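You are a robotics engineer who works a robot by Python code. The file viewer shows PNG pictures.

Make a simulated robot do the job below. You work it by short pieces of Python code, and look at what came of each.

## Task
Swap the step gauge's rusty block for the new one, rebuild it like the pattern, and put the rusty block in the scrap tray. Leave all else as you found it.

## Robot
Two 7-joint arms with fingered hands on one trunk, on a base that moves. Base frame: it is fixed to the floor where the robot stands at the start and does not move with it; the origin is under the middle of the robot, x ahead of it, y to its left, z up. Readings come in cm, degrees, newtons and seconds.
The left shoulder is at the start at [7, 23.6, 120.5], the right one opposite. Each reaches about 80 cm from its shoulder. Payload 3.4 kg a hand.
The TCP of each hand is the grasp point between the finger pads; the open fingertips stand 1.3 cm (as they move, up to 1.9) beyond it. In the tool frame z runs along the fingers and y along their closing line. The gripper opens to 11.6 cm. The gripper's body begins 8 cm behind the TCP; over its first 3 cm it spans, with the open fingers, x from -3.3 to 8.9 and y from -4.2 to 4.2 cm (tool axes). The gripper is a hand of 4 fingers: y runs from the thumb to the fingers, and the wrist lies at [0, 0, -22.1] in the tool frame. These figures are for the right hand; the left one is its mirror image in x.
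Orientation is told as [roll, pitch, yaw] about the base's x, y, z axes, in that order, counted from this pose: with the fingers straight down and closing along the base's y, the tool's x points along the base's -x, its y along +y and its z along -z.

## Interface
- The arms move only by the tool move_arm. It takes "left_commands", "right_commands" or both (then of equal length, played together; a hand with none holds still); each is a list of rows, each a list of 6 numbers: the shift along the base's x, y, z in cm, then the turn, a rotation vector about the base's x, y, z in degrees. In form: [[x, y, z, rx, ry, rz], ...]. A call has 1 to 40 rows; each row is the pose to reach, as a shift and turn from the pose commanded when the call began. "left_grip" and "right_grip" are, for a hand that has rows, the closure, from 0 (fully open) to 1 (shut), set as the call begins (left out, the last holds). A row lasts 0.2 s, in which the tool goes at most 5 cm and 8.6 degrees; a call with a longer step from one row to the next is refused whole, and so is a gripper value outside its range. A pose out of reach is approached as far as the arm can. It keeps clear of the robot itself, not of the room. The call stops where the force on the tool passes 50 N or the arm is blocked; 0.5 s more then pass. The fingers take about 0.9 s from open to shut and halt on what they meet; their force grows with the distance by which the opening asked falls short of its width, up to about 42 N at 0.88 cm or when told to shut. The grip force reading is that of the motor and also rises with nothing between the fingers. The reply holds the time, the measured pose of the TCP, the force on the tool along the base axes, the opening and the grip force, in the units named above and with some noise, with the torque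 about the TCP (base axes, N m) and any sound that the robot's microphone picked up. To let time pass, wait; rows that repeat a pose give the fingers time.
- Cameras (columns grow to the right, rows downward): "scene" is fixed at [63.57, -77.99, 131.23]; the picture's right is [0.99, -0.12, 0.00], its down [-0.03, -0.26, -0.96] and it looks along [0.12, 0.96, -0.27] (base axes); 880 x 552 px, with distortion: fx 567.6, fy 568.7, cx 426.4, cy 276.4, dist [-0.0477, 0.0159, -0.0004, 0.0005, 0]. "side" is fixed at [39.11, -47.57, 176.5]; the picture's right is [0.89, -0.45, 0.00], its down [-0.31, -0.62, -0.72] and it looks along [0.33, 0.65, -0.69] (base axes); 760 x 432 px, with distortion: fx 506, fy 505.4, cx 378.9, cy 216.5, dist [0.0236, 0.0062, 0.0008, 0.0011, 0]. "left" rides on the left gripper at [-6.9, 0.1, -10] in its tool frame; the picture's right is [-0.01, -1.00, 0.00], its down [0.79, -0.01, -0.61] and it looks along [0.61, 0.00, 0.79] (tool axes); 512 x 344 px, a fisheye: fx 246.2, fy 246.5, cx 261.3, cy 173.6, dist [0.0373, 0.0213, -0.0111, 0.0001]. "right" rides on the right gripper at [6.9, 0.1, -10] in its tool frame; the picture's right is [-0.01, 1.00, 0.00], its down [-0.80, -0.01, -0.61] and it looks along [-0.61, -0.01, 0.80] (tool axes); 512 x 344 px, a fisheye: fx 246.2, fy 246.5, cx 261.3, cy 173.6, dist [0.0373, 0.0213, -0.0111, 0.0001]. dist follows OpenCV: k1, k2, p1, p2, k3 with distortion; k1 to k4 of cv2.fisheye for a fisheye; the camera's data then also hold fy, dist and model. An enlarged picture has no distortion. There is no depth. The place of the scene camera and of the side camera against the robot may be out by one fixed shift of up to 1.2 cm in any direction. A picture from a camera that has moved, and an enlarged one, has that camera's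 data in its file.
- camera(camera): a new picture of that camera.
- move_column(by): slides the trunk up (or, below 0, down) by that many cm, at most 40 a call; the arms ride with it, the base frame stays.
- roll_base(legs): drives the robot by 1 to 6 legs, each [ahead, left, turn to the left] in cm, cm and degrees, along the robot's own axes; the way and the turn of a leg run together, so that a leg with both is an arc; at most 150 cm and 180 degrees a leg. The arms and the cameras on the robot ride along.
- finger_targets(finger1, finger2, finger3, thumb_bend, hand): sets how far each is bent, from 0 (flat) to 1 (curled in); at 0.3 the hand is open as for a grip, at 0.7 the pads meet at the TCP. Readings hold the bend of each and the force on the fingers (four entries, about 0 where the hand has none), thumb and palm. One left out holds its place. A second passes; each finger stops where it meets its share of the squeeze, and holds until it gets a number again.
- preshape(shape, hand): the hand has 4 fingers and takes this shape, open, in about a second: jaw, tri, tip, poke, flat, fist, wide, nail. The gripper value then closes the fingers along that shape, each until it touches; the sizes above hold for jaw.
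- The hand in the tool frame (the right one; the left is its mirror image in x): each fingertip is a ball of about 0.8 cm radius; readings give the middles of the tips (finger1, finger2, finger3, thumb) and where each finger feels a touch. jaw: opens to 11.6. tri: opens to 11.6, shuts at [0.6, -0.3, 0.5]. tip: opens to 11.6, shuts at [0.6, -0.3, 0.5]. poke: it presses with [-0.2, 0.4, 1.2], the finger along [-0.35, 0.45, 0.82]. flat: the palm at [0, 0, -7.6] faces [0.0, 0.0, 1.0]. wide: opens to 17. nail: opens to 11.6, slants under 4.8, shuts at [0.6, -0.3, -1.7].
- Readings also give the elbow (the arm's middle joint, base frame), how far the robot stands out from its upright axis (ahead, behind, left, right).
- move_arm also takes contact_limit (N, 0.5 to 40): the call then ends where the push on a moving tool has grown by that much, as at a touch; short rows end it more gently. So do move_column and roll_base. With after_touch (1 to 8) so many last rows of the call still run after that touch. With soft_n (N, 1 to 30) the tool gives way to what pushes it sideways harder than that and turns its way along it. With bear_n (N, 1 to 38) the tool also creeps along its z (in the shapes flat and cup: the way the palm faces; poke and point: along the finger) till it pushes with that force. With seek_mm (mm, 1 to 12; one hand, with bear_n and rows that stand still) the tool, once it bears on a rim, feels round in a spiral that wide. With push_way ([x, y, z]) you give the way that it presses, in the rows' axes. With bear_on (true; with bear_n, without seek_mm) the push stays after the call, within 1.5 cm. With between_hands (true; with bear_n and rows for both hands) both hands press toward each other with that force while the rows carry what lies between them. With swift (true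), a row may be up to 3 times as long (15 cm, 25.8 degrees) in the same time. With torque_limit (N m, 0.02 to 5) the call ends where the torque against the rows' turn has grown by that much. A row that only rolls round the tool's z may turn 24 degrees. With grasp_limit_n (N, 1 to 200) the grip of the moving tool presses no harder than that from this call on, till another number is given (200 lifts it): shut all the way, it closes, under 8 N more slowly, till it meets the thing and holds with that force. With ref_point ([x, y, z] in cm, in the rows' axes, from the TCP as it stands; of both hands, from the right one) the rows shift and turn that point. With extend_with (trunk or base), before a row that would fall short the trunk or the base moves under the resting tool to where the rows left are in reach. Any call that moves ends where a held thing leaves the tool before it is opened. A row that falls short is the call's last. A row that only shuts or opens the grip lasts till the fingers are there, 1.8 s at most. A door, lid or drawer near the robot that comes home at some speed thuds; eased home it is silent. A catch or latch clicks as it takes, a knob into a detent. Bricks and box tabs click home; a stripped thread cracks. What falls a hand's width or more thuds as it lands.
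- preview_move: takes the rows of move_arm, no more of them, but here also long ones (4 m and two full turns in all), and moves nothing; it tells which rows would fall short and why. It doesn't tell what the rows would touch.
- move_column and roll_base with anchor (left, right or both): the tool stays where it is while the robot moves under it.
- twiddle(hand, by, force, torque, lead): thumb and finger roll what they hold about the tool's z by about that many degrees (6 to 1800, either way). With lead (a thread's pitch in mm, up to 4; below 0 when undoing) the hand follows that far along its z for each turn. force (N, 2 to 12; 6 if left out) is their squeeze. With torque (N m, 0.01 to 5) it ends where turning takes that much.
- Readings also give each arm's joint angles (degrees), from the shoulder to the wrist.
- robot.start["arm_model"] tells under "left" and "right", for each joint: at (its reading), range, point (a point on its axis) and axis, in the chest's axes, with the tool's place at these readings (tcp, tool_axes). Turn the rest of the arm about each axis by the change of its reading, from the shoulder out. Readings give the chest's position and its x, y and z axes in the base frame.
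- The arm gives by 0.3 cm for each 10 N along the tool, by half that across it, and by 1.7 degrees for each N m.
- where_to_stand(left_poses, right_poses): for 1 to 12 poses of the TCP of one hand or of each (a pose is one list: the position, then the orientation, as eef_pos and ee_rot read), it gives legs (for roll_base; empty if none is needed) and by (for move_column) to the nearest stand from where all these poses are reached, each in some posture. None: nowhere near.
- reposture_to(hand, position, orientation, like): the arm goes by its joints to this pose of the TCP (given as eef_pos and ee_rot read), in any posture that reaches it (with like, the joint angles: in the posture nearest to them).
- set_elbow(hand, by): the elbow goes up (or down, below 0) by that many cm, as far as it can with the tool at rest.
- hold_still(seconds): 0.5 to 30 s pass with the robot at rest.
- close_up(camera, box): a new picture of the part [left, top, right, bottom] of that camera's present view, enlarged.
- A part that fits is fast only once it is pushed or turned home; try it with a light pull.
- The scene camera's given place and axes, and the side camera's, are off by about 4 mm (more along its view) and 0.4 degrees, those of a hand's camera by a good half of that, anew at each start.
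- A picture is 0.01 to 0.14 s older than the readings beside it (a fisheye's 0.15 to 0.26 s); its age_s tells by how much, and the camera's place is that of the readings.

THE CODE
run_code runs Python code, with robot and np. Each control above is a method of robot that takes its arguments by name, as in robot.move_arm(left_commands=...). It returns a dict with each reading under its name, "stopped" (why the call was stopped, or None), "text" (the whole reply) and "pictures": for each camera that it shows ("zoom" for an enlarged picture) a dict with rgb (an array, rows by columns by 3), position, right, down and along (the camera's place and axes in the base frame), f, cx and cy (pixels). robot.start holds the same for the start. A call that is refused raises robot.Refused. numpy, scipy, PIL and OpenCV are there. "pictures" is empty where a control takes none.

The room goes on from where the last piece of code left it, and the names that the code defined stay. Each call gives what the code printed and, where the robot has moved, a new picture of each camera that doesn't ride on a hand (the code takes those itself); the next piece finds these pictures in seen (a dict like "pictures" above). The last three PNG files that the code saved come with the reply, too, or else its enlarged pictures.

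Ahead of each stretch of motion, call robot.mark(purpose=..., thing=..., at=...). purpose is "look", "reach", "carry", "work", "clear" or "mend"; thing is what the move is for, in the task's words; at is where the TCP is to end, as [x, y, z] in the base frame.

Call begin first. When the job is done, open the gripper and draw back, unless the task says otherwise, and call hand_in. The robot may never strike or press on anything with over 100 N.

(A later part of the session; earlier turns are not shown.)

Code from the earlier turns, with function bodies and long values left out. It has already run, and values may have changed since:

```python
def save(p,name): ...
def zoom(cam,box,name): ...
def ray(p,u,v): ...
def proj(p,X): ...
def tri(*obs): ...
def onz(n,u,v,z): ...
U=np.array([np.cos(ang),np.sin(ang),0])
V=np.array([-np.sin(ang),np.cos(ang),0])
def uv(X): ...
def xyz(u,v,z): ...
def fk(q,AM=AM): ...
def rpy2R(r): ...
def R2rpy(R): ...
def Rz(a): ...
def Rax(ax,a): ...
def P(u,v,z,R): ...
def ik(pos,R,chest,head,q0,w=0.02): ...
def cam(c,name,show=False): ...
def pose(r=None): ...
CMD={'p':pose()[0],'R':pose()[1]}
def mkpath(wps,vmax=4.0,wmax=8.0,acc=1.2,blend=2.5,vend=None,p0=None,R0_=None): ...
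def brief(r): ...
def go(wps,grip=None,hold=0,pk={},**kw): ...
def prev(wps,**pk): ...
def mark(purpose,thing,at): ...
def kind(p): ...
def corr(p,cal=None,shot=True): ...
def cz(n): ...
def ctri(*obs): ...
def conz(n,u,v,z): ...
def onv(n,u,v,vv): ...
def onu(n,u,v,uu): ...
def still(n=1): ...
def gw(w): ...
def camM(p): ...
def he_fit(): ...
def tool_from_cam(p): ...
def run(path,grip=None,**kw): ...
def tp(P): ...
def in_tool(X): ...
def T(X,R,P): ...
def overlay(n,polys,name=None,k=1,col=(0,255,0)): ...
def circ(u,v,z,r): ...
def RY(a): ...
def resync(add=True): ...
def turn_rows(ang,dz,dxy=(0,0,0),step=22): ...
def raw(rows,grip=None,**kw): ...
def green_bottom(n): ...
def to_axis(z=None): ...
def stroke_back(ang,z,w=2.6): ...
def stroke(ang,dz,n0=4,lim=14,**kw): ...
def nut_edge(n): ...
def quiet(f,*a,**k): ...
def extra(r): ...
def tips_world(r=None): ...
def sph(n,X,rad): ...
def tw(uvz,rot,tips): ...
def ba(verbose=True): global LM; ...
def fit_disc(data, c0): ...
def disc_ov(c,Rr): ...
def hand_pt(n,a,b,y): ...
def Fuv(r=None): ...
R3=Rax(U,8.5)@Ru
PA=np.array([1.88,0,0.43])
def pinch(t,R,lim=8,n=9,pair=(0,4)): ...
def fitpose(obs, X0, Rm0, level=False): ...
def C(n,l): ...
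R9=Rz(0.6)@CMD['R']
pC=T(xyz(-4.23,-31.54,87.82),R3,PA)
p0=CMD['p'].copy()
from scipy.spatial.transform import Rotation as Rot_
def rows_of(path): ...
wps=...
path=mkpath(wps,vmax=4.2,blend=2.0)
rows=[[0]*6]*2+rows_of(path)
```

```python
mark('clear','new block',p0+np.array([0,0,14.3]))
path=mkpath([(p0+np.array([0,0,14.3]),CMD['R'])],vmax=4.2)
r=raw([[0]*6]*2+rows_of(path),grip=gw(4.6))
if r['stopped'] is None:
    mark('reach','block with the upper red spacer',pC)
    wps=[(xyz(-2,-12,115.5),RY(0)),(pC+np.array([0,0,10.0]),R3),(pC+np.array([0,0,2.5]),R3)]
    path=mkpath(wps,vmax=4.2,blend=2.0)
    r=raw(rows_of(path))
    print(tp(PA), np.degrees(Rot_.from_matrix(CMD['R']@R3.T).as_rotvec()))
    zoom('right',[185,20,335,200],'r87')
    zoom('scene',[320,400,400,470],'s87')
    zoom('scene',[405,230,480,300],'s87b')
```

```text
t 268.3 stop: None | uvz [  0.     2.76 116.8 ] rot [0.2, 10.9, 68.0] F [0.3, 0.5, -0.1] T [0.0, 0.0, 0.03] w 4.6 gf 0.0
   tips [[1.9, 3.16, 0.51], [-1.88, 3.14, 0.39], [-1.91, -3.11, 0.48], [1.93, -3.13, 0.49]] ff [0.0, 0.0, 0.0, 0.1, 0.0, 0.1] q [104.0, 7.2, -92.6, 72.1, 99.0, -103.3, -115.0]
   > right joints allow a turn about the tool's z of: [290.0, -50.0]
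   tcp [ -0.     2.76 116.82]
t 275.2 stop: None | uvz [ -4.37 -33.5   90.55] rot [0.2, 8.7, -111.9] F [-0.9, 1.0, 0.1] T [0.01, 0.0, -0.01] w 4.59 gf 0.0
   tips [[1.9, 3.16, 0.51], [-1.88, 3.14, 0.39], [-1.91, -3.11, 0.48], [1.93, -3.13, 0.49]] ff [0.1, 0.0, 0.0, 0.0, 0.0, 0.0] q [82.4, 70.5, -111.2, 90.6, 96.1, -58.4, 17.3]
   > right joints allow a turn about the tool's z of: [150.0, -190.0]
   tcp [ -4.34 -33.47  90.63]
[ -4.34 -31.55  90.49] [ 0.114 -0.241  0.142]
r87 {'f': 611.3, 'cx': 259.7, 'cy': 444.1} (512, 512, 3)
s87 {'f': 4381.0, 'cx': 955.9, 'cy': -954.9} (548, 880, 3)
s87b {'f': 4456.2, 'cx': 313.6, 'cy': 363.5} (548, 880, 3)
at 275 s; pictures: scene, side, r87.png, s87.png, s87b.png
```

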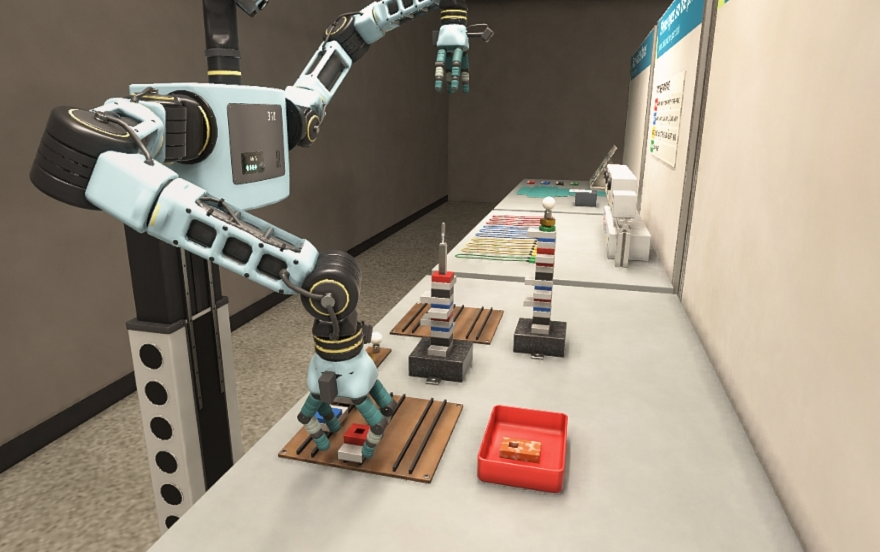

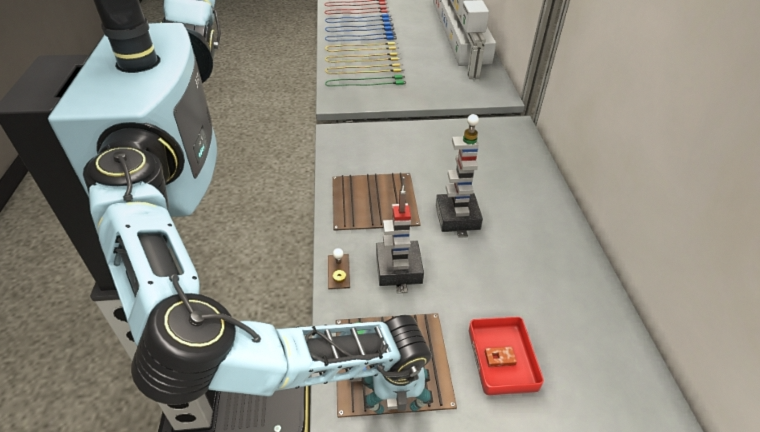

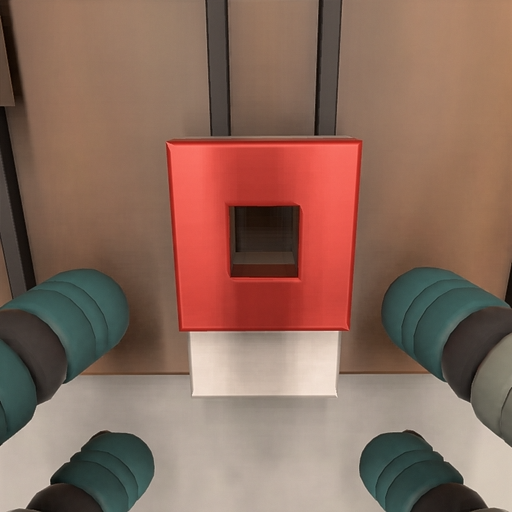

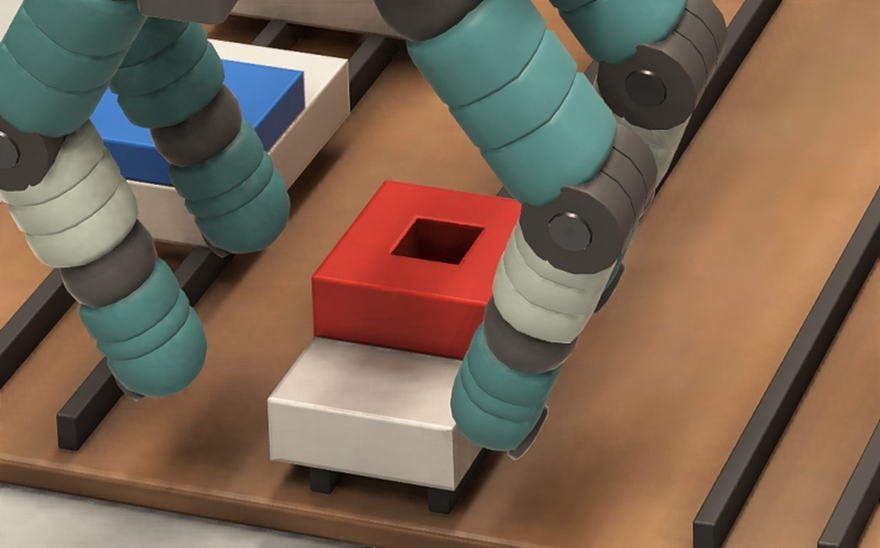

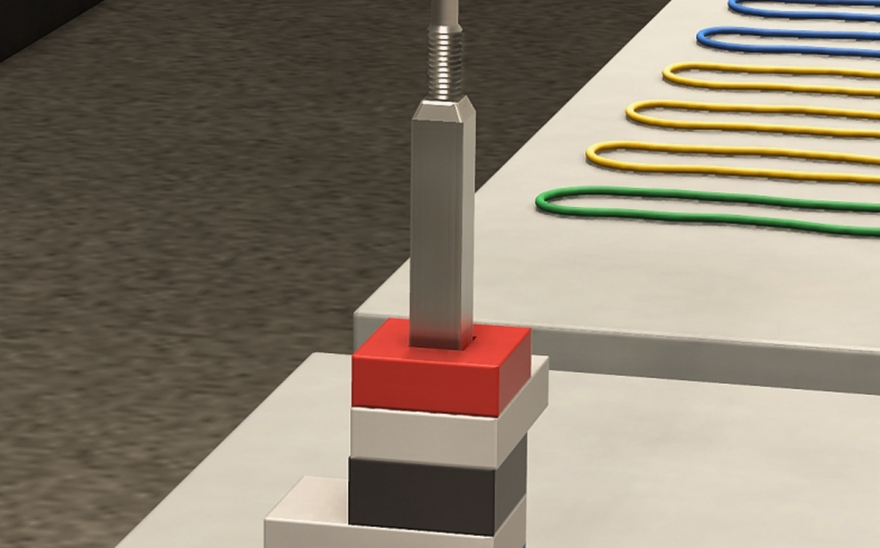

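```python
c=[conz('r87',*a,89.57) for a in [(167,141),(362,140),(350,331),(179,331)]]
print(np.array(c), np.mean(c,0))
print(conz('r87',191,396,88.37),conz('r87',338,396,88.37))
print('board edge',conz('r87',150,375,86.37),conz('r87',380,374,86.37))
print(tips_world())
```

```text
[[ -5.87 -28.71  89.57]
 [ -2.4  -28.72  89.57]
 [ -2.39 -32.23  89.57]
 [ -5.9  -32.21  89.57]] [ -4.14  -30.468  89.57 ]
[ -5.89 -34.2   88.37] [ -2.4  -34.23  88.37]
board edge [ -7.21 -34.47  86.37] [ -1.02 -34.48  86.37]
[[ 65.569  -9.146  90.421]
 [ 64.148 -12.621  89.969]
 [ 58.346 -10.299  89.855]
 [ 59.746  -6.769  90.426]]
at 275 s; pictures: none, as the robot has not moved
```

```python
pC=T(xyz(-4.22,-31.51,87.80),R3,PA)
p1=CMD['p'].copy()
path=[(p1+(pC-p1)*s,R3) for s in (0.3,0.62,0.88,1.0)]
r=run(path,contact_limit=4)
print(tp(PA),[uv(t) for t in tips_world()])
zoom('scene',[325,415,395,475],'s88')
zoom('right',[185,20,335,200],'r88')
```

```text
t 276.9 stop: None | uvz [ -4.16 -33.39  88.07] rot [-0.4, 8.7, -112.0] F [0.9, -0.4, 0.1] T [0.0, -0.01, -0.02] w 4.59 gf 0.0
   tips [[1.9, 3.16, 0.51], [-1.88, 3.14, 0.39], [-1.91, -3.11, 0.48], [1.93, -3.13, 0.49]] ff [0.1, 0.1, 0.0, 0.0, 0.1, 0.0] q [78.8, 67.1, -111.3, 86.1, 97.1, -55.7, 15.8]
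   > right joints allow a turn about the tool's z of: [150.0, -190.0]
   tcp [ -4.1  -33.39  88.01] err uvz [0.12 0.04 0.06] rot err [0.13 0.37 0.14]
[ -4.11 -31.47  87.86] [array([ -0.95, -31.43,  87.77]), array([ -0.96, -35.18,  87.32]), array([ -7.21, -35.22,  87.26]), array([ -7.24, -31.42,  87.83])]
s88 {'f': 5099.9, 'cx': 1040.6, 'cy': -1246.9} (548, 880, 3)
r88 {'f': 611.3, 'cx': 259.7, 'cy': 444.1} (512, 512, 3)
at 277 s; pictures: scene, side, s88.png, r88.png
```

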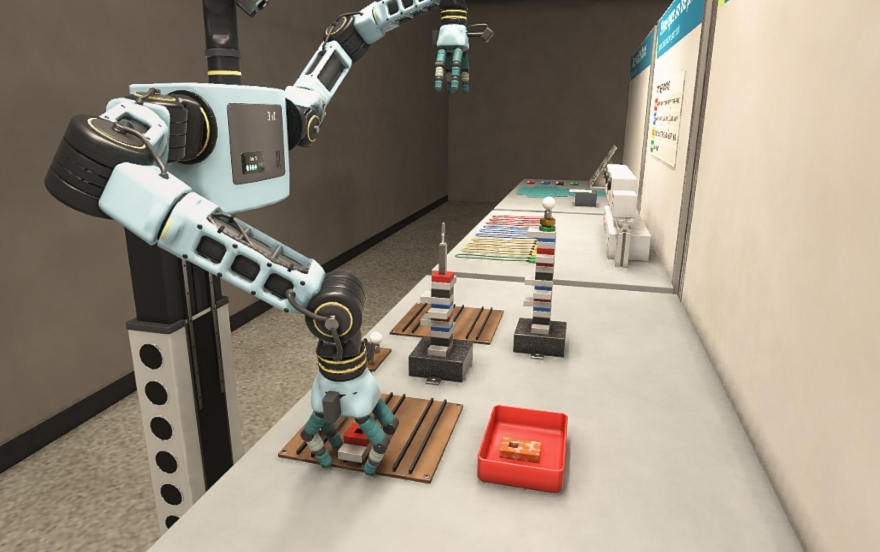

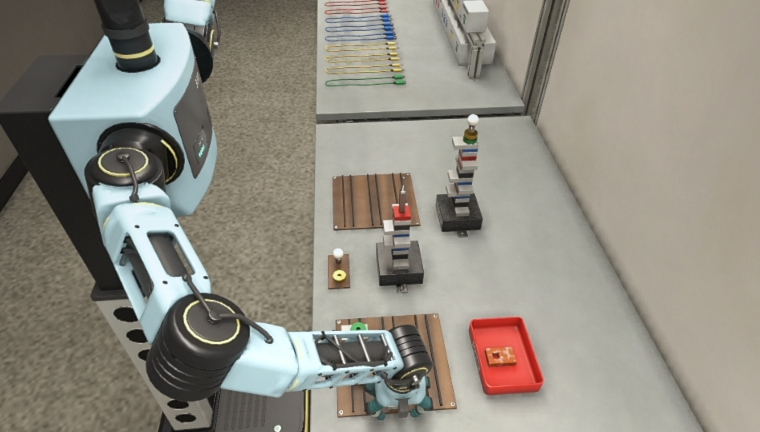

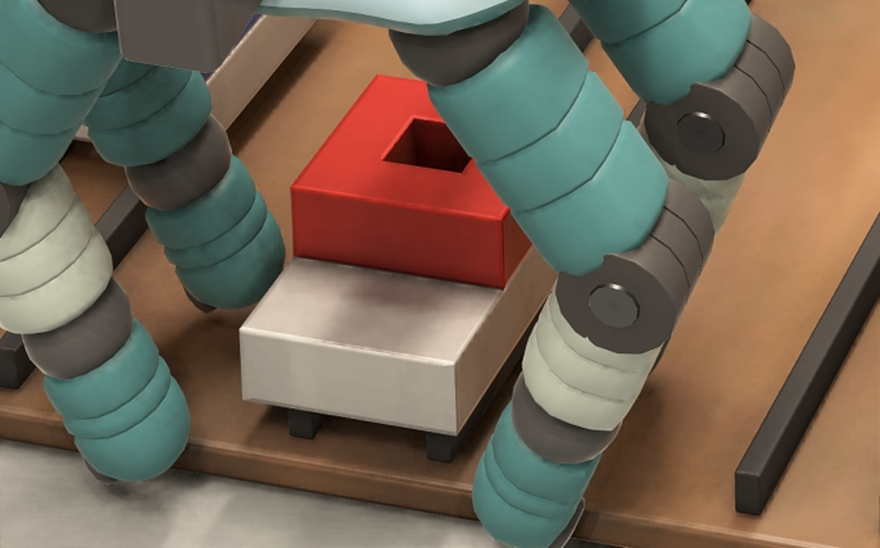

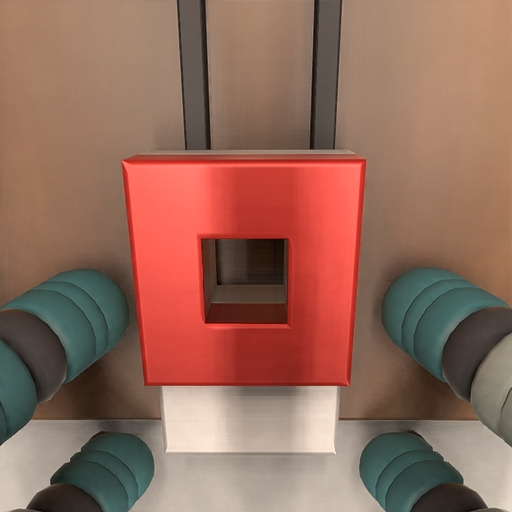

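```python
import dis
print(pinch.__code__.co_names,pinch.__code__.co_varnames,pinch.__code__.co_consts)
for ins in dis.get_instructions(pinch):
    if ins.opname not in ('CACHE','PUSH_NULL','PRECALL','RESUME'): print(ins.opname[:12],ins.argrepr,end=' | ')
```

```text
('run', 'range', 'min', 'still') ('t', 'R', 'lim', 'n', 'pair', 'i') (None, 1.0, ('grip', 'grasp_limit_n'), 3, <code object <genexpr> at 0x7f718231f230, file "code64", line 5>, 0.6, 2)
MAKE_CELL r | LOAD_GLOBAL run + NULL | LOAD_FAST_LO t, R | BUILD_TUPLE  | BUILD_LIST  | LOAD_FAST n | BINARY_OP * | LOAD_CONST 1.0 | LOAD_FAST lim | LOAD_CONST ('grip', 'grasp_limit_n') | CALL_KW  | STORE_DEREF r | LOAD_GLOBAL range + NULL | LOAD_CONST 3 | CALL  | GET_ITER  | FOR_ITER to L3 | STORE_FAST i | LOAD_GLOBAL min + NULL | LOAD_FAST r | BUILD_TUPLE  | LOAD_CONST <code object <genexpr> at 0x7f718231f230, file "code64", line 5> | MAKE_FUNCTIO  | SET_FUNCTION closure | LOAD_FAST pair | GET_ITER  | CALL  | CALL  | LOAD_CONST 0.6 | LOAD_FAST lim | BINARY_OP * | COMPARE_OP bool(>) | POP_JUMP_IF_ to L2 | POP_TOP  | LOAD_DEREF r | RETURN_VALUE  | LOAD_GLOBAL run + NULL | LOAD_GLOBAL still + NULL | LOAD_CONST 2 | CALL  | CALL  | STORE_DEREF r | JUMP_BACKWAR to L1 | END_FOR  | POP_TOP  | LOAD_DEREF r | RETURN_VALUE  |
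at 277 s; pictures: none, as the robot has not moved
```

```python
t=T(xyz(-4.19,-31.49,87.84),R3,PA)
r=pinch(t,R3,8,n=8)
print(tp(PA),Fuv())
zoom('scene',[325,415,395,475],'s89')
zoom('right',[185,20,335,200],'r89')
```

```text
t 279.1 stop: None | uvz [ -4.05 -33.4   87.83] rot [0.3, 8.3, -112.3] F [-0.9, 0.3, -0.2] T [-0.02, 0.02, 0.0] w 1.95 gf 8.3
   tips [[1.89, 2.43, 0.39], [-1.91, 0.86, 0.42], [-1.87, -0.4, 0.39], [1.88, -2.18, 0.45]] ff [5.5, 0.1, 0.1, 0.1, 5.7, 0.0] q [78.7, 67.7, -111.6, 87.1, 96.0, -54.8, 17.1]
   > right_mean force: [-0.19, 0.04, 0.46]
   > right_touch: [[1.87, 1.79, 0.4], -, -, [1.9, -1.61, 0.35]]
   > right joints allow a turn about the tool's z of: [150.0, -190.0]
   tcp [ -4.15 -33.47  87.82] err uvz [ 0.04 -0.06 -0.17] rot err [-0.25 -0.23 -0.29]
[ -4.14 -31.55  87.67] [-0.19 -0.03  0.46]
s89 {'f': 5099.9, 'cx': 1040.6, 'cy': -1246.9} (548, 880, 3)
r89 {'f': 611.3, 'cx': 259.7, 'cy': 444.1} (512, 512, 3)
at 279 s; pictures: scene, side, s89.png, r89.png
```

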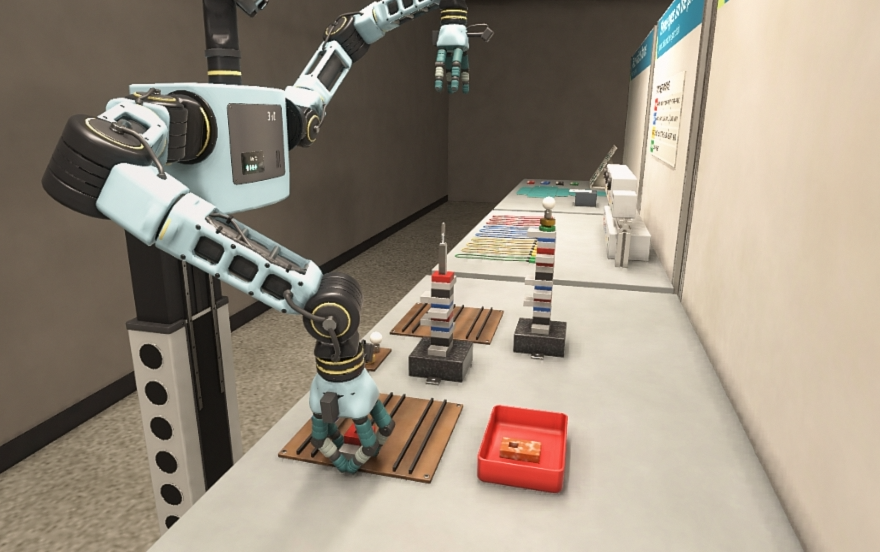

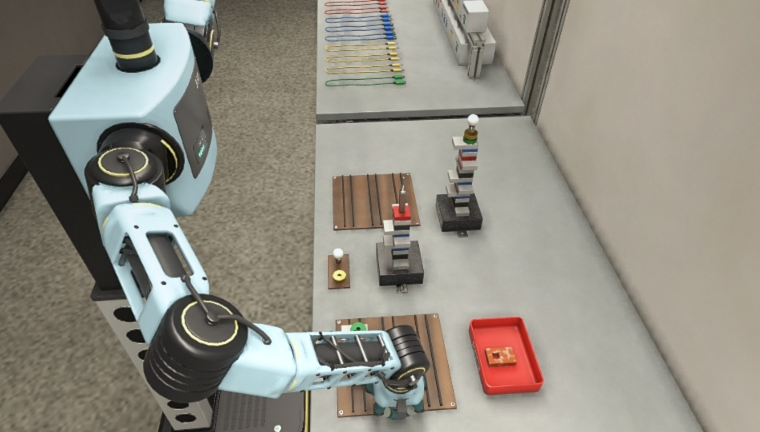

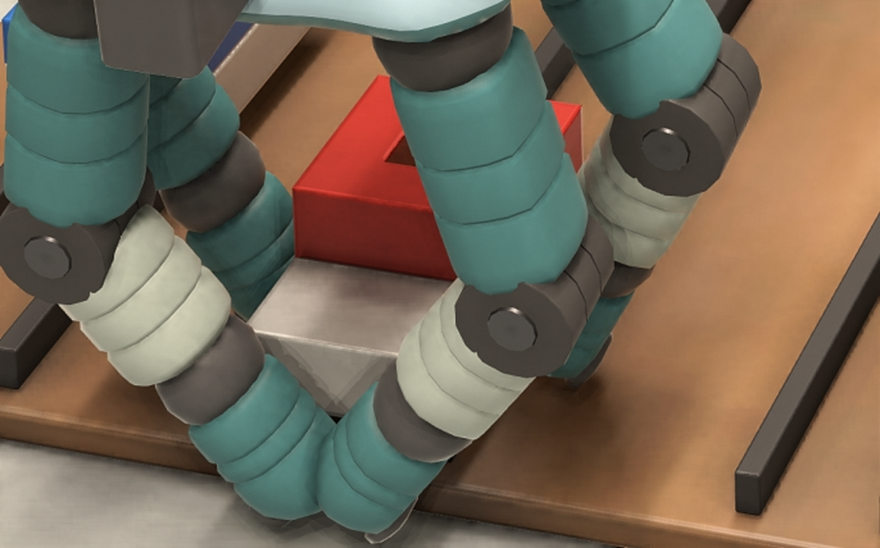

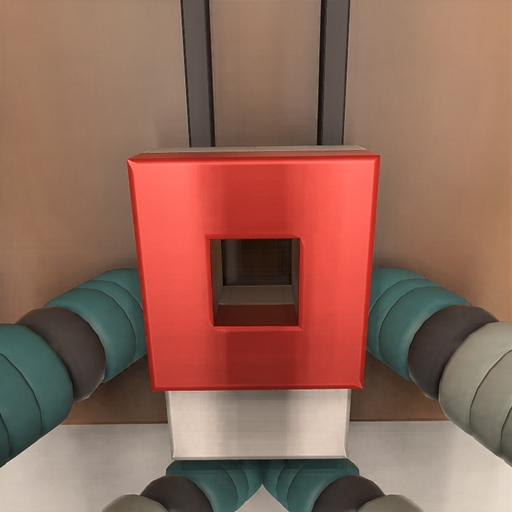

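```python
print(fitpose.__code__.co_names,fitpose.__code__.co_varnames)
from scipy.optimize import least_squares
def sq_on(n,px,z):
    c=np.array([conz(n,*a,z) for a in px]); 
    s=[np.linalg.norm(c[i]-c[(i+1)%4]) for i in range(4)]
    e=(c[1]-c[0])+(c[2]-c[3]); 
    return c.mean(0),np.round(s,2),np.degrees(np.arctan2(e[1],e[0]))
for z in (89.57,89.7,89.85):
    print(z,sq_on('r89',[(128,158),(381,155),(364,390),(153,392)],z))
print(conz('r89',173,458,88.37),conz('r89',346,457,88.37))
print(conz('r89',173,458,88.57),conz('r89',346,457,88.57))
```

```text
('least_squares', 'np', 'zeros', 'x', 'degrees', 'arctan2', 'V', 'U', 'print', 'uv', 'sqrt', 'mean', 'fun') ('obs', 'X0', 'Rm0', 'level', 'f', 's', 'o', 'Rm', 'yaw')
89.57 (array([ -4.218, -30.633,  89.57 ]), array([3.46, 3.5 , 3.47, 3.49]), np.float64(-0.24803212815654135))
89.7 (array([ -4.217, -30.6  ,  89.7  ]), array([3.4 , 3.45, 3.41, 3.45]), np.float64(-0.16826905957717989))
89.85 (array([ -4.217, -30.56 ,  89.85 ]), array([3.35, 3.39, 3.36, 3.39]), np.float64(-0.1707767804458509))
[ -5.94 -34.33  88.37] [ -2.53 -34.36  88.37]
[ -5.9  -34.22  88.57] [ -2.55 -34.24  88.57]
at 279 s; pictures: none, as the robot has not moved
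```

```python
PH=in_tool(xyz(-4.22,-30.6,87.27)); Rg=CMD['R'].copy()
print('PH',PH)
# block's own axes in the tool
Rb_tool=Rg.T@np.column_stack([U,V,[0,0,1]])
mark('carry','block with the upper red spacer',T(xyz(0,0,104.27),Rg,PH))
p1=CMD['p'].copy()
r=run([(p1+np.array([0,0,z]),Rg) for z in (0.3,0.9,1.9,3.2,4.2,4.6)])
zoom('scene',[325,385,395,455],'s90')
zoom('right',[185,20,335,200],'r90')
```

```text
PH [ 2.763 -0.083  0.958]
t 280.8 stop: None | uvz [ -4.3  -33.42  92.24] rot [0.3, 8.3, -112.3] F [0.0, 0.5, -1.9] T [-0.03, -0.02, -0.02] w 1.86 gf 7.5
   tips [[1.89, 2.43, 0.39], [-1.96, 0.68, 0.37], [-1.87, -0.4, 0.39], [1.88, -2.18, 0.45]] ff [6.8, 0.0, 0.1, 0.1, 6.7, 0.1] q [83.1, 72.3, -108.8, 93.0, 94.7, -61.5, 19.1]
   > right_touch: [[1.91, 1.77, 0.47], -, -, [1.91, -1.55, 0.39]]
   > right joints allow a turn about the tool's z of: [150.0, -190.0]
   tcp [ -4.3  -33.41  92.3 ] err uvz [-0.15  0.06 -0.12] rot err [ 0.01 -0.01 -0.01]
s90 {'f': 4397.0, 'cx': 957.5, 'cy': -841.6} (548, 880, 3)
r90 {'f': 611.3, 'cx': 259.7, 'cy': 444.1} (512, 512, 3)
at 281 s; pictures: scene, side, s90.png, r90.png
```

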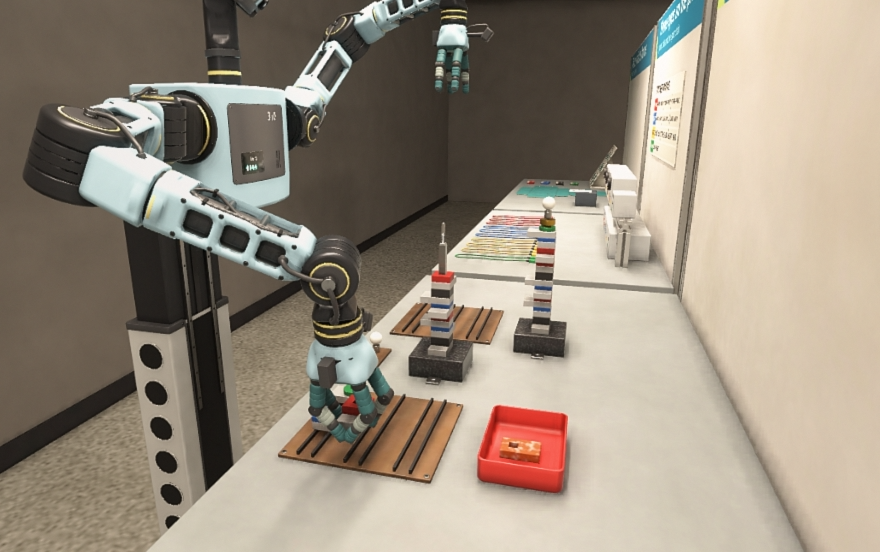

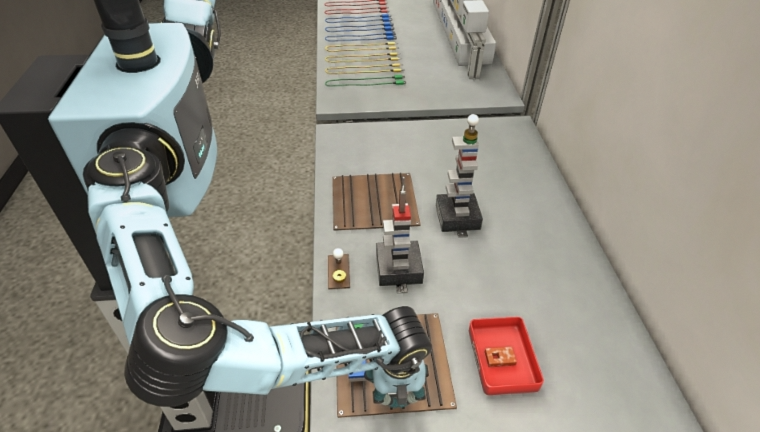

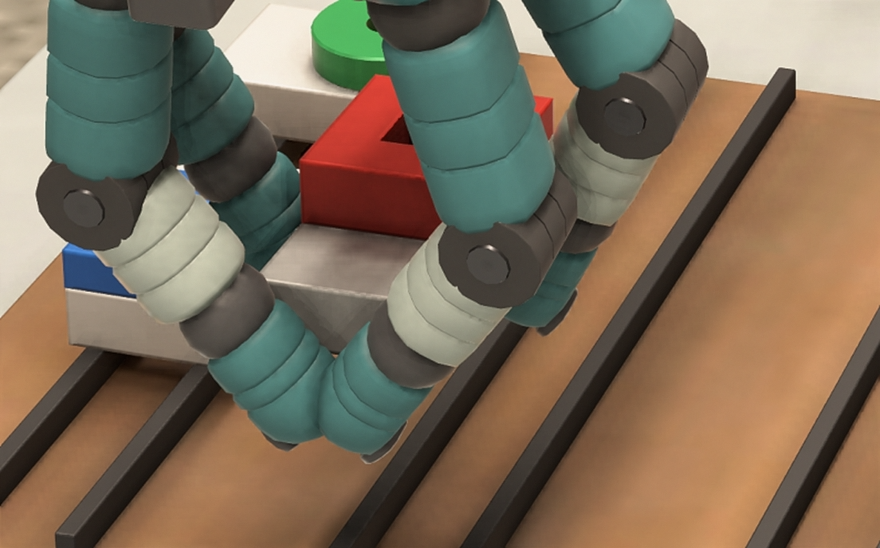

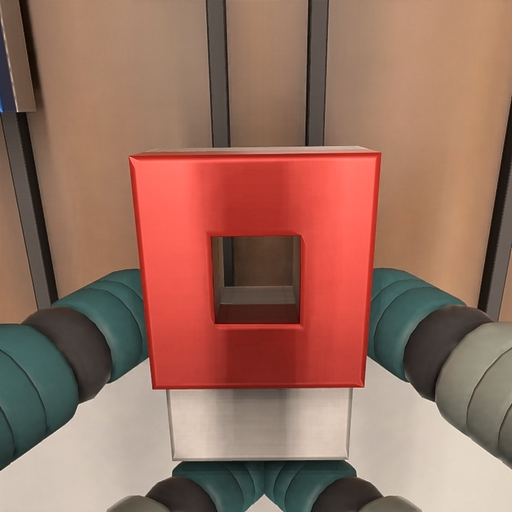

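```python
wps=[(T(xyz(-1.2,-11,114.6),Rg,PH),Rg),(T(xyz(0,-0.3,115.3),Rg,PH),Rg),(T(xyz(0,0,114.0),Rg,PH),Rg)]
path=mkpath(wps,vmax=3.0,blend=2.5,acc=0.8)
for p,R in path: print(uv(p+R@PH),end=' ')
r=run(path)
print(tp(PH))
zoom('scene',[405,180,490,245],'s91')
zoom('side',[368,135,448,205],'d91')
zoom('right',[185,20,335,200],'r91')
```

```text
[ -4.3  -30.11  92.26] [ -4.15 -29.2   93.32] [ -3.93 -27.82  94.93] [ -3.64 -26.03  97.02] [ -3.34 -24.18  99.19] [ -3.03 -22.32 101.36] [ -2.73 -20.47 103.53] [ -2.43 -18.62 105.69] [ -2.13 -16.76 107.86] [ -1.83 -14.91 110.03] [ -1.53 -13.06 112.19] [ -1.23 -11.04 114.03] [ -0.92  -8.47 114.77] [ -0.6   -5.63 114.95] [ -0.29  -2.92 115.13] [ -0.07  -0.88 115.26] [  0.    -0.13 114.58] [  0.   0. 114.] t 285.7 stop: None | uvz [  0.17  -2.84 114.91] rot [0.3, 8.2, -112.3] F [0.0, 0.5, -1.8] T [-0.03, 0.01, 0.01] w 1.86 gf 8.2
   tips [[1.89, 2.43, 0.39], [-1.96, 0.68, 0.37], [-1.87, -0.4, 0.39], [1.88, -2.18, 0.45]] ff [6.6, 0.0, 0.0, 0.1, 6.6, 0.1] q [104.8, 31.3, -96.3, 91.3, 106.3, -83.9, 60.2]
   > right_touch: [[1.85, 1.75, 0.42], -, -, [1.85, -1.57, 0.31]]
   > right joints allow a turn about the tool's z of: [130.0, -230.0]
   tcp [  0.18  -2.8  114.98] err uvz [0.11 0.08 0.43] rot err [-0.08 -0.03 -0.01]
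[  0.12   0.08 114.43]
s91 {'f': 4784.5, 'cx': 261.7, 'cy': 812.4} (548, 880, 3)
d91 {'f': 3137.1, 'cx': 199.7, 'cy': 505.6} (434, 760, 3)
r91 {'f': 611.3, 'cx': 259.7, 'cy': 444.1} (512, 512, 3)
at 286 s; pictures: scene, side, s91.png, d91.png, r91.png
```

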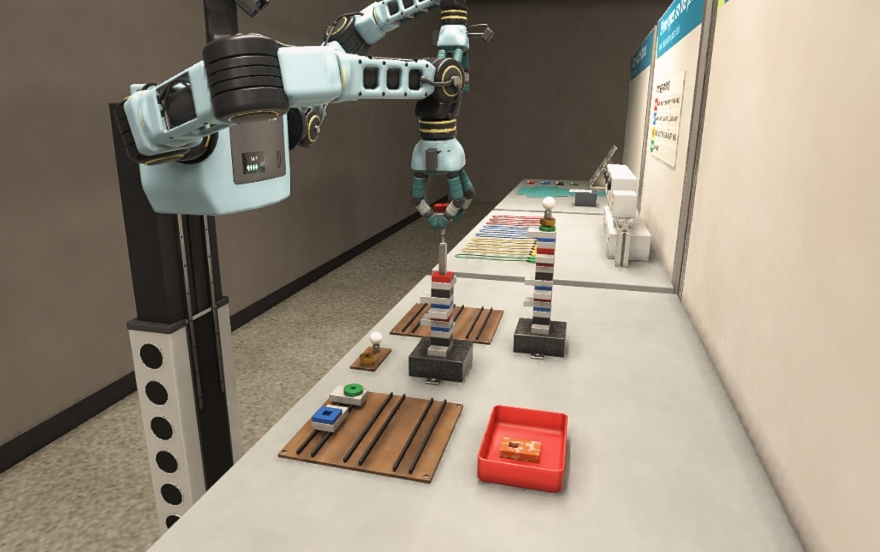

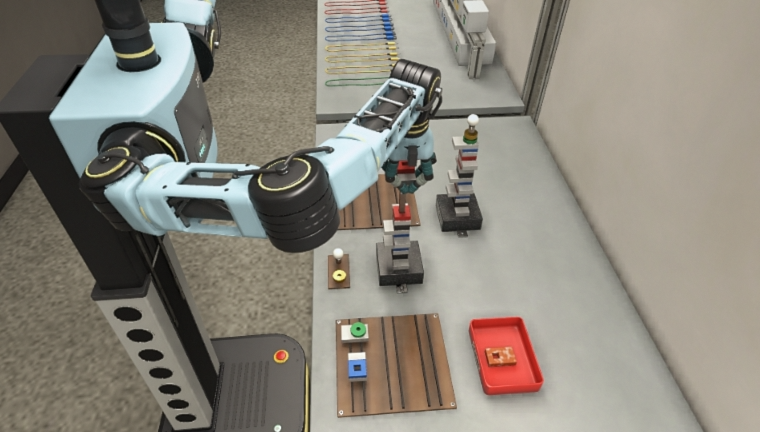

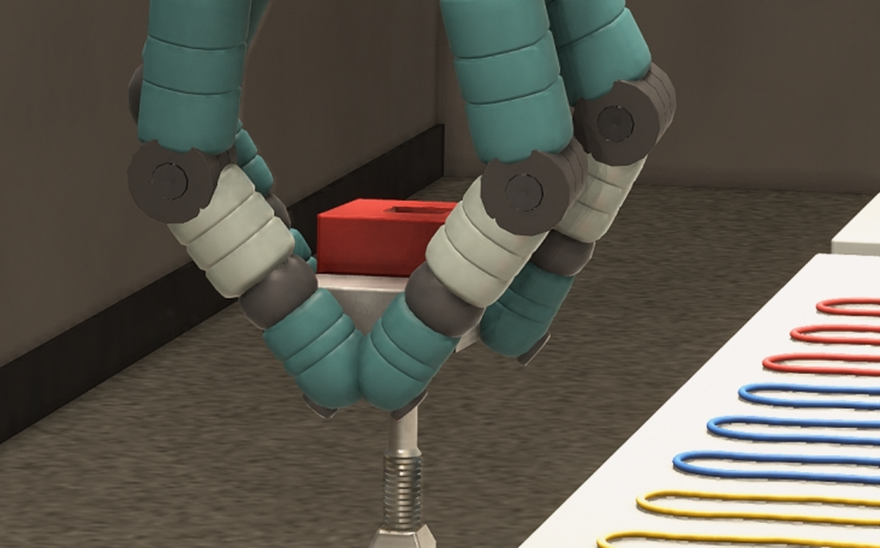

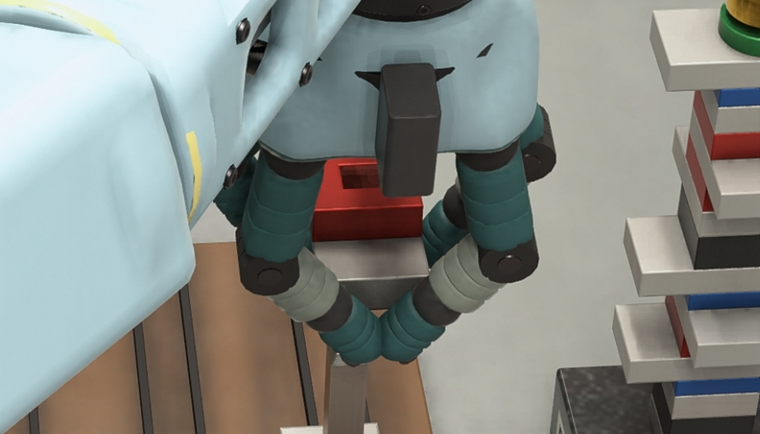

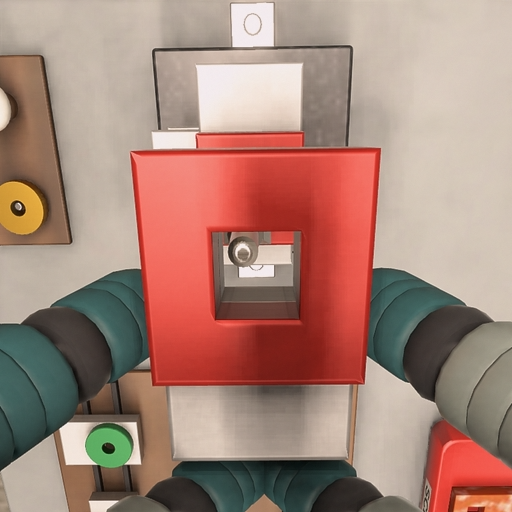

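```python
zoom('right',[215,50,305,190],'r92')
zoom('scene',[425,195,465,230],'s92')
zoom('side',[390,155,425,195],'d92')
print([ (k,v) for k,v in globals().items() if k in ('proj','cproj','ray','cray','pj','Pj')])
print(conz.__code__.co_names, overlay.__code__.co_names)
```

```text
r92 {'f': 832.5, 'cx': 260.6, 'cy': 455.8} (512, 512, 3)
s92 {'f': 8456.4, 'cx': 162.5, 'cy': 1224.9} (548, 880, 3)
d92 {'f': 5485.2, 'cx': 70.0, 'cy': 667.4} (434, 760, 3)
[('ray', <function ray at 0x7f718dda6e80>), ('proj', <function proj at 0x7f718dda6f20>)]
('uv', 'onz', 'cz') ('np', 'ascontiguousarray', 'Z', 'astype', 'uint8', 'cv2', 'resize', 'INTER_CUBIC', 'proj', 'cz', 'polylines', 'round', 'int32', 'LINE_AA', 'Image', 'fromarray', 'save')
at 286 s; pictures: r92.png, s92.png, d92.png
```

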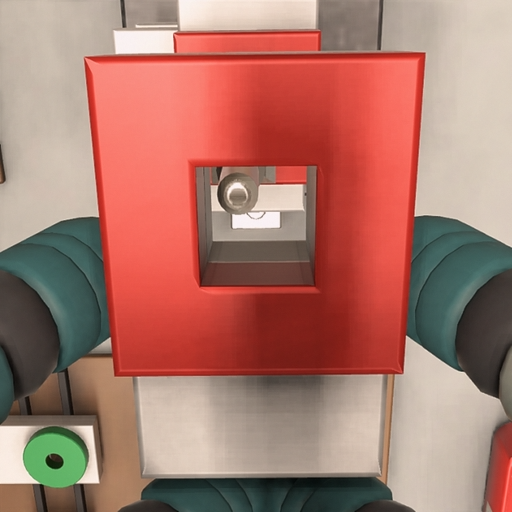

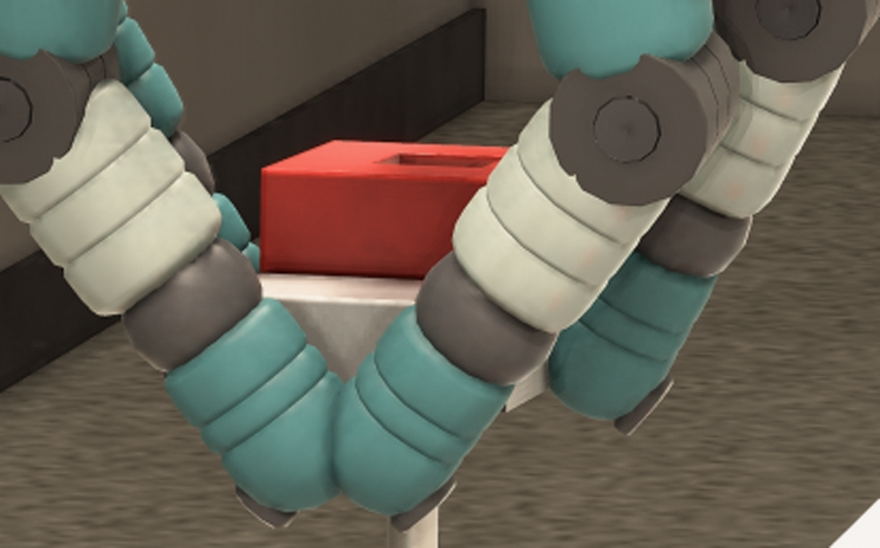

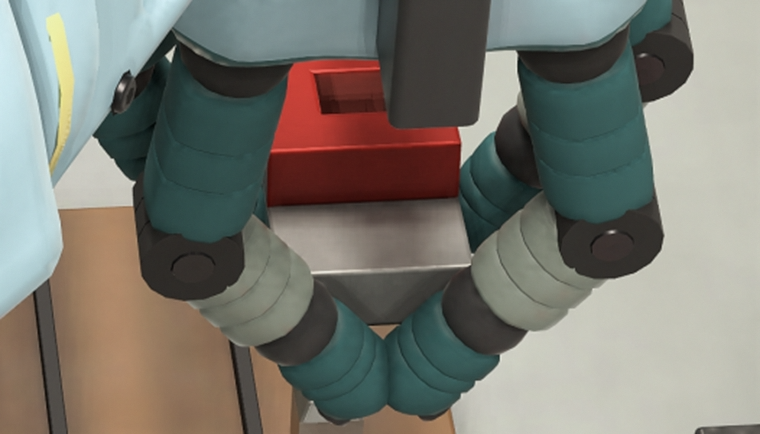

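```python
M=np.column_stack([U,V,[0,0,1]])
def fit2(obs,X0,hand_off=True,level=False):
    # obs: (name, model uvz, pixel); pose = origin uvz + rotvec (about u,v,w)
    def f(x):
        rv=x[3:6].copy()
        if level: rv[:2]=0
        Rm=Rot_.from_rotvec(np.radians(rv)).as_matrix(); res=[]
        for n,m,px in obs:
            P=x[:3]+Rm@np.array(m,float)
            if hand_off and n[0]=='r': P=P+x[6:9]
            X=xyz(*P); c=cz(n)
            q=np.array(proj(c,X)).ravel()[:2]
            d=np.linalg.norm(X-np.array(c['position']))
            res+=list((q-np.array(px))/c['f']*d)
        res+=list(x[6:9]*0.1)
        if level: res+=list(x[3:5]*0.01)
        return np.array(res)
    s=least_squares(f,np.r_[X0,0,0,0,0,0,0.0])
    print('origin',np.round(s.x[:3],2),'rot uvw',np.round(s.x[3:6],1),'hand off',np.round(s.x[6:],2),'rms',np.round(np.sqrt(np.mean(s.fun**2)),3))
    return s.x
obs=[('r92',(-1.7,1.7,2.4),(85,57)),('r92',(1.7,1.7,2.4),(425,54)),('r92',(1.7,-1.7,2.4),(403,374)),('r92',(-1.7,-1.7,2.4),(115,375)),
     ('r92',(-1.7,-3.7,1.2),(142,477)),('r92',(1.7,-3.7,1.2),(381,477)),
     ('s92',(-1.7,-1.7,2.4),(261,170)),('s92',(-1.7,1.7,2.4),(332,141)),('s92',(-1.7,-1.7,1.2),(259,272)),
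     ('d92',(1.7,-1.7,2.4),(460,144)),('d92',(1.7,-1.7,1.2),(458,197)),('d92',(1.7,-3.7,1.2),(473,264))]
x=fit2(obs,[0,0,114.4])
fit2([o for o in obs if o[0][0]!='r'],[0,0,114.4])
fit2([o for o in obs if o[0][0]=='r'],[0,0,114.4],hand_off=False)
print('stud',conz('r92',237,194,113.46))
print(conz('r92',175,32,104.27),conz('r92',321,31,104.27))
```

```text
origin [  0.27   0.1  114.24] rot uvw [-2.8 -0.9 -0.2] hand off [0.01 0.06 0.21] rms 0.011
origin [  0.25   0.12 114.23] rot uvw [-2.8 -0.6  0.1] hand off [0. 0. 0.] rms 0.012
origin [  0.27   0.17 114.46] rot uvw [-2.8 -0.9 -0.3] hand off [0. 0. 0.] rms 0.003
stud [ -0.06  -0.05 113.46]
[ -1.67   1.75 104.27] [  1.72   1.72 104.27]
at 286 s; pictures: none, as the robot has not moved
```

```python
PH=in_tool(xyz(0.29,0.13,114.24)); Rc=CMD['R'].copy()
Rg=Rot_.from_rotvec(np.radians(2.8*U+0.8*V+np.array([0,0,0.2]))).as_matrix()@Rc
from scipy.spatial.transform import Slerp
def Rmix(Ra,Rb,s): return Slerp([0,1],Rot_.from_matrix([Ra,Rb]))(s).as_matrix()
pts=[((0.16,0.07,114.15),0.5),((0.04,0.03,113.9),1),((0.04,0.03,113.45),1)]+[((0.04,0.03,z),1) for z in (112.95,112.45,111.95,111.45,110.95,110.5)]
path=[(T(xyz(*q),Rmix(Rc,Rg,s),PH),Rmix(Rc,Rg,s)) for q,s in pts]
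r=run(path,contact_limit=3)
print(r['stopped'],tp(PH),Fuv())
zoom('right',[215,50,305,190],'r93')
zoom('scene',[425,215,465,250],'s93')
zoom('right',[225,70,290,145],'r93b')
```

```text
t 288.0 stop: None | uvz [ -0.23  -3.12 110.84] rot [-0.7, 10.9, -112.3] F [-0.2, 0.4, -1.9] T [-0.05, 0.02, -0.01] w 1.86 gf 8.3
   tips [[1.89, 2.43, 0.39], [-1.96, 0.68, 0.37], [-1.87, -0.4, 0.39], [1.88, -2.18, 0.45]] ff [6.7, 0.1, 0.0, 0.0, 6.7, 0.1] q [99.7, 34.2, -97.1, 93.8, 104.0, -78.9, 59.0]
   > right_touch: [[1.85, 1.77, 0.42], -, -, [1.86, -1.61, 0.38]]
   > right joints allow a turn about the tool's z of: [130.0, -230.0]
   tcp [ -0.2   -3.06 110.88] err uvz [-0.15 -0.14 -0.22] rot err [-0.11  0.16  0.03]
None [ -0.12  -0.11 110.27] [-0.34  0.3  -1.9 ]
r93 {'f': 832.5, 'cx': 260.6, 'cy': 455.8} (512, 512, 3)
s93 {'f': 8456.4, 'cx': 162.5, 'cy': 927.1} (548, 880, 3)
r93b {'f': 1552.6, 'cx': 281.7, 'cy': 692.4} (512, 512, 3)
at 288 s; pictures: scene, side, r93.png, s93.png, r93b.png
```

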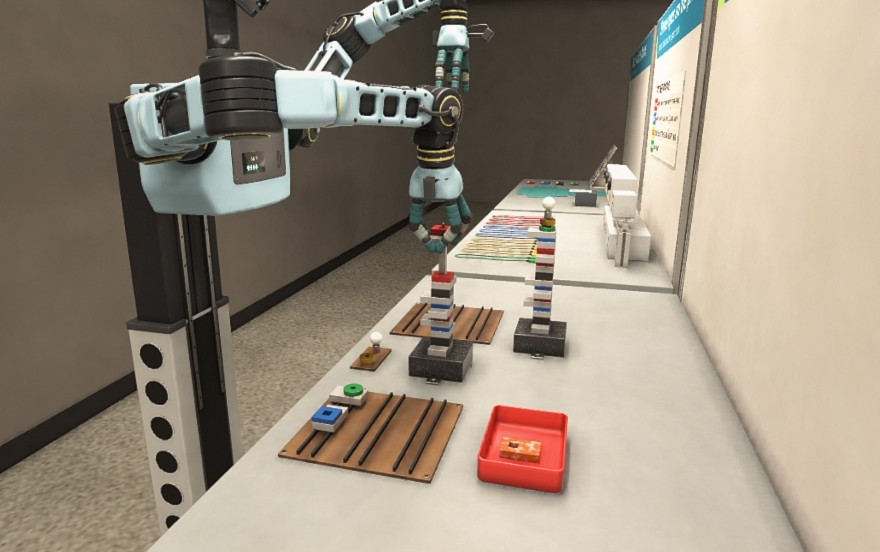

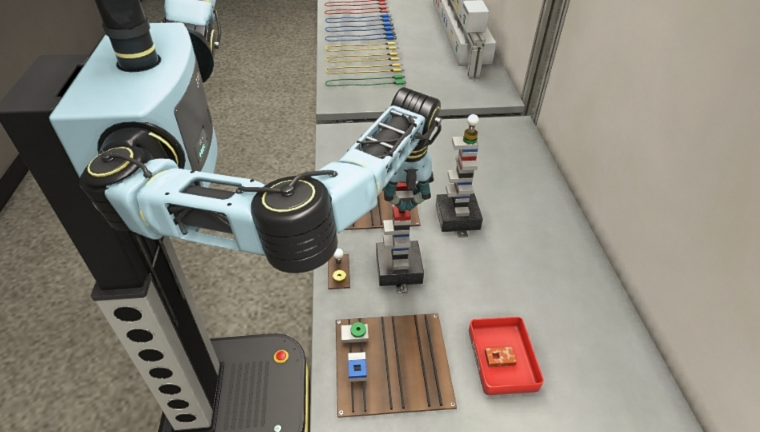

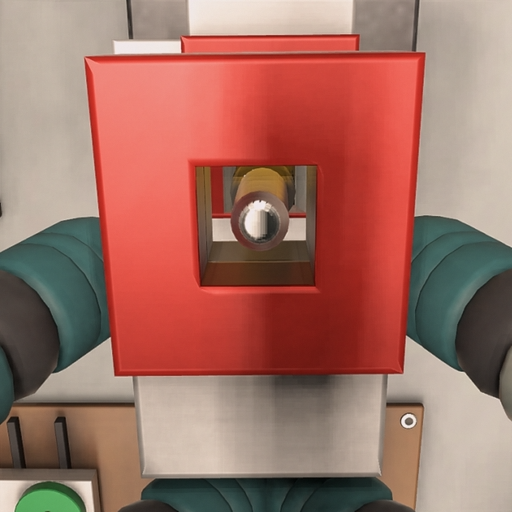

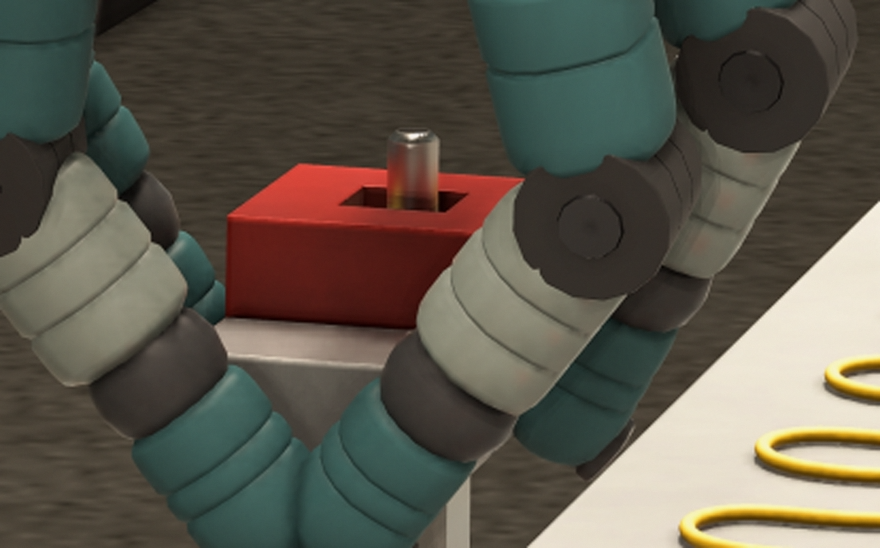

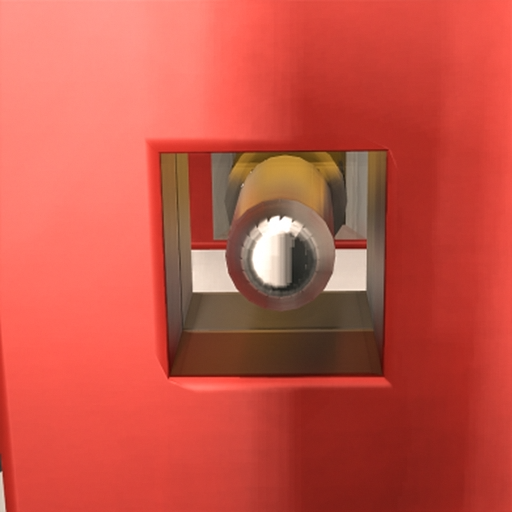

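```python
print('stud',conz('r93b',280,254,113.67))
print('hole edge',conz('r93b',192,292,110.48),conz('r93b',366,292,110.48))
print('post sh',conz('r93b',213,239,109.8),conz('r93b',366,239,109.8))
print('spacer top',sq_on('r93b',[(160,152),(387,150),(383,376),(169,376)],112.88))
```

```text
stud [ -0.06   0.18 113.67]
hole edge [ -0.77  -0.7  110.48] [  0.52  -0.71 110.48]
post sh [ -0.65  -0.44 109.8 ] [  0.53  -0.45 109.8 ]
spacer top (array([ -0.105,  -0.05 , 112.88 ]), array([1.29, 1.29, 1.29, 1.29]), np.float64(-0.44414443311192864))
at 288 s; pictures: none, as the robot has not moved
```

```python
dz=[0.05,0.25,0.55,0.9,1.3]+[1.8+0.5*i for i in range(9)]
d=xyz(0.04,0.16,0)-xyz(0,0,0)
rows=[[float(d[0]),float(d[1]),-z,0,0,0] for i,z in enumerate(dz)]
r=raw(rows,contact_limit=3)
print(r['stopped'],tp(PH),Fuv())
zoom('scene',[410,235,480,295],'s94')
cam('right','r94',show=True)
```

```text
t 291.3 stop: None | uvz [  0.02  -2.97 105.02] rot [-0.7, 10.9, -112.3] F [0.4, -0.6, -1.8] T [-0.02, 0.02, -0.03] w 1.86 gf 7.9
   tips [[1.89, 2.43, 0.39], [-1.96, 0.68, 0.37], [-1.87, -0.4, 0.39], [1.88, -2.18, 0.45]] ff [7.3, 0.0, 0.1, 0.0, 7.0, 0.0] q [94.5, 33.4, -100.5, 93.5, 99.5, -72.7, 58.8]
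   > right_touch: [[1.93, 1.8, 0.41], -, -, [1.99, -1.62, 0.39]]
   > right joints allow a turn about the tool's z of: [110.0, -230.0]
   tcp [ -0.03  -2.96 105.06]
None [  0.05  -0.   104.45] [ 0.6  -0.41 -1.8 ]
s94 {'f': 5194.6, 'cx': 269.9, 'cy': 378.3} (548, 880, 3)
at 291 s; pictures: scene, side, s94.png, r94.png
```

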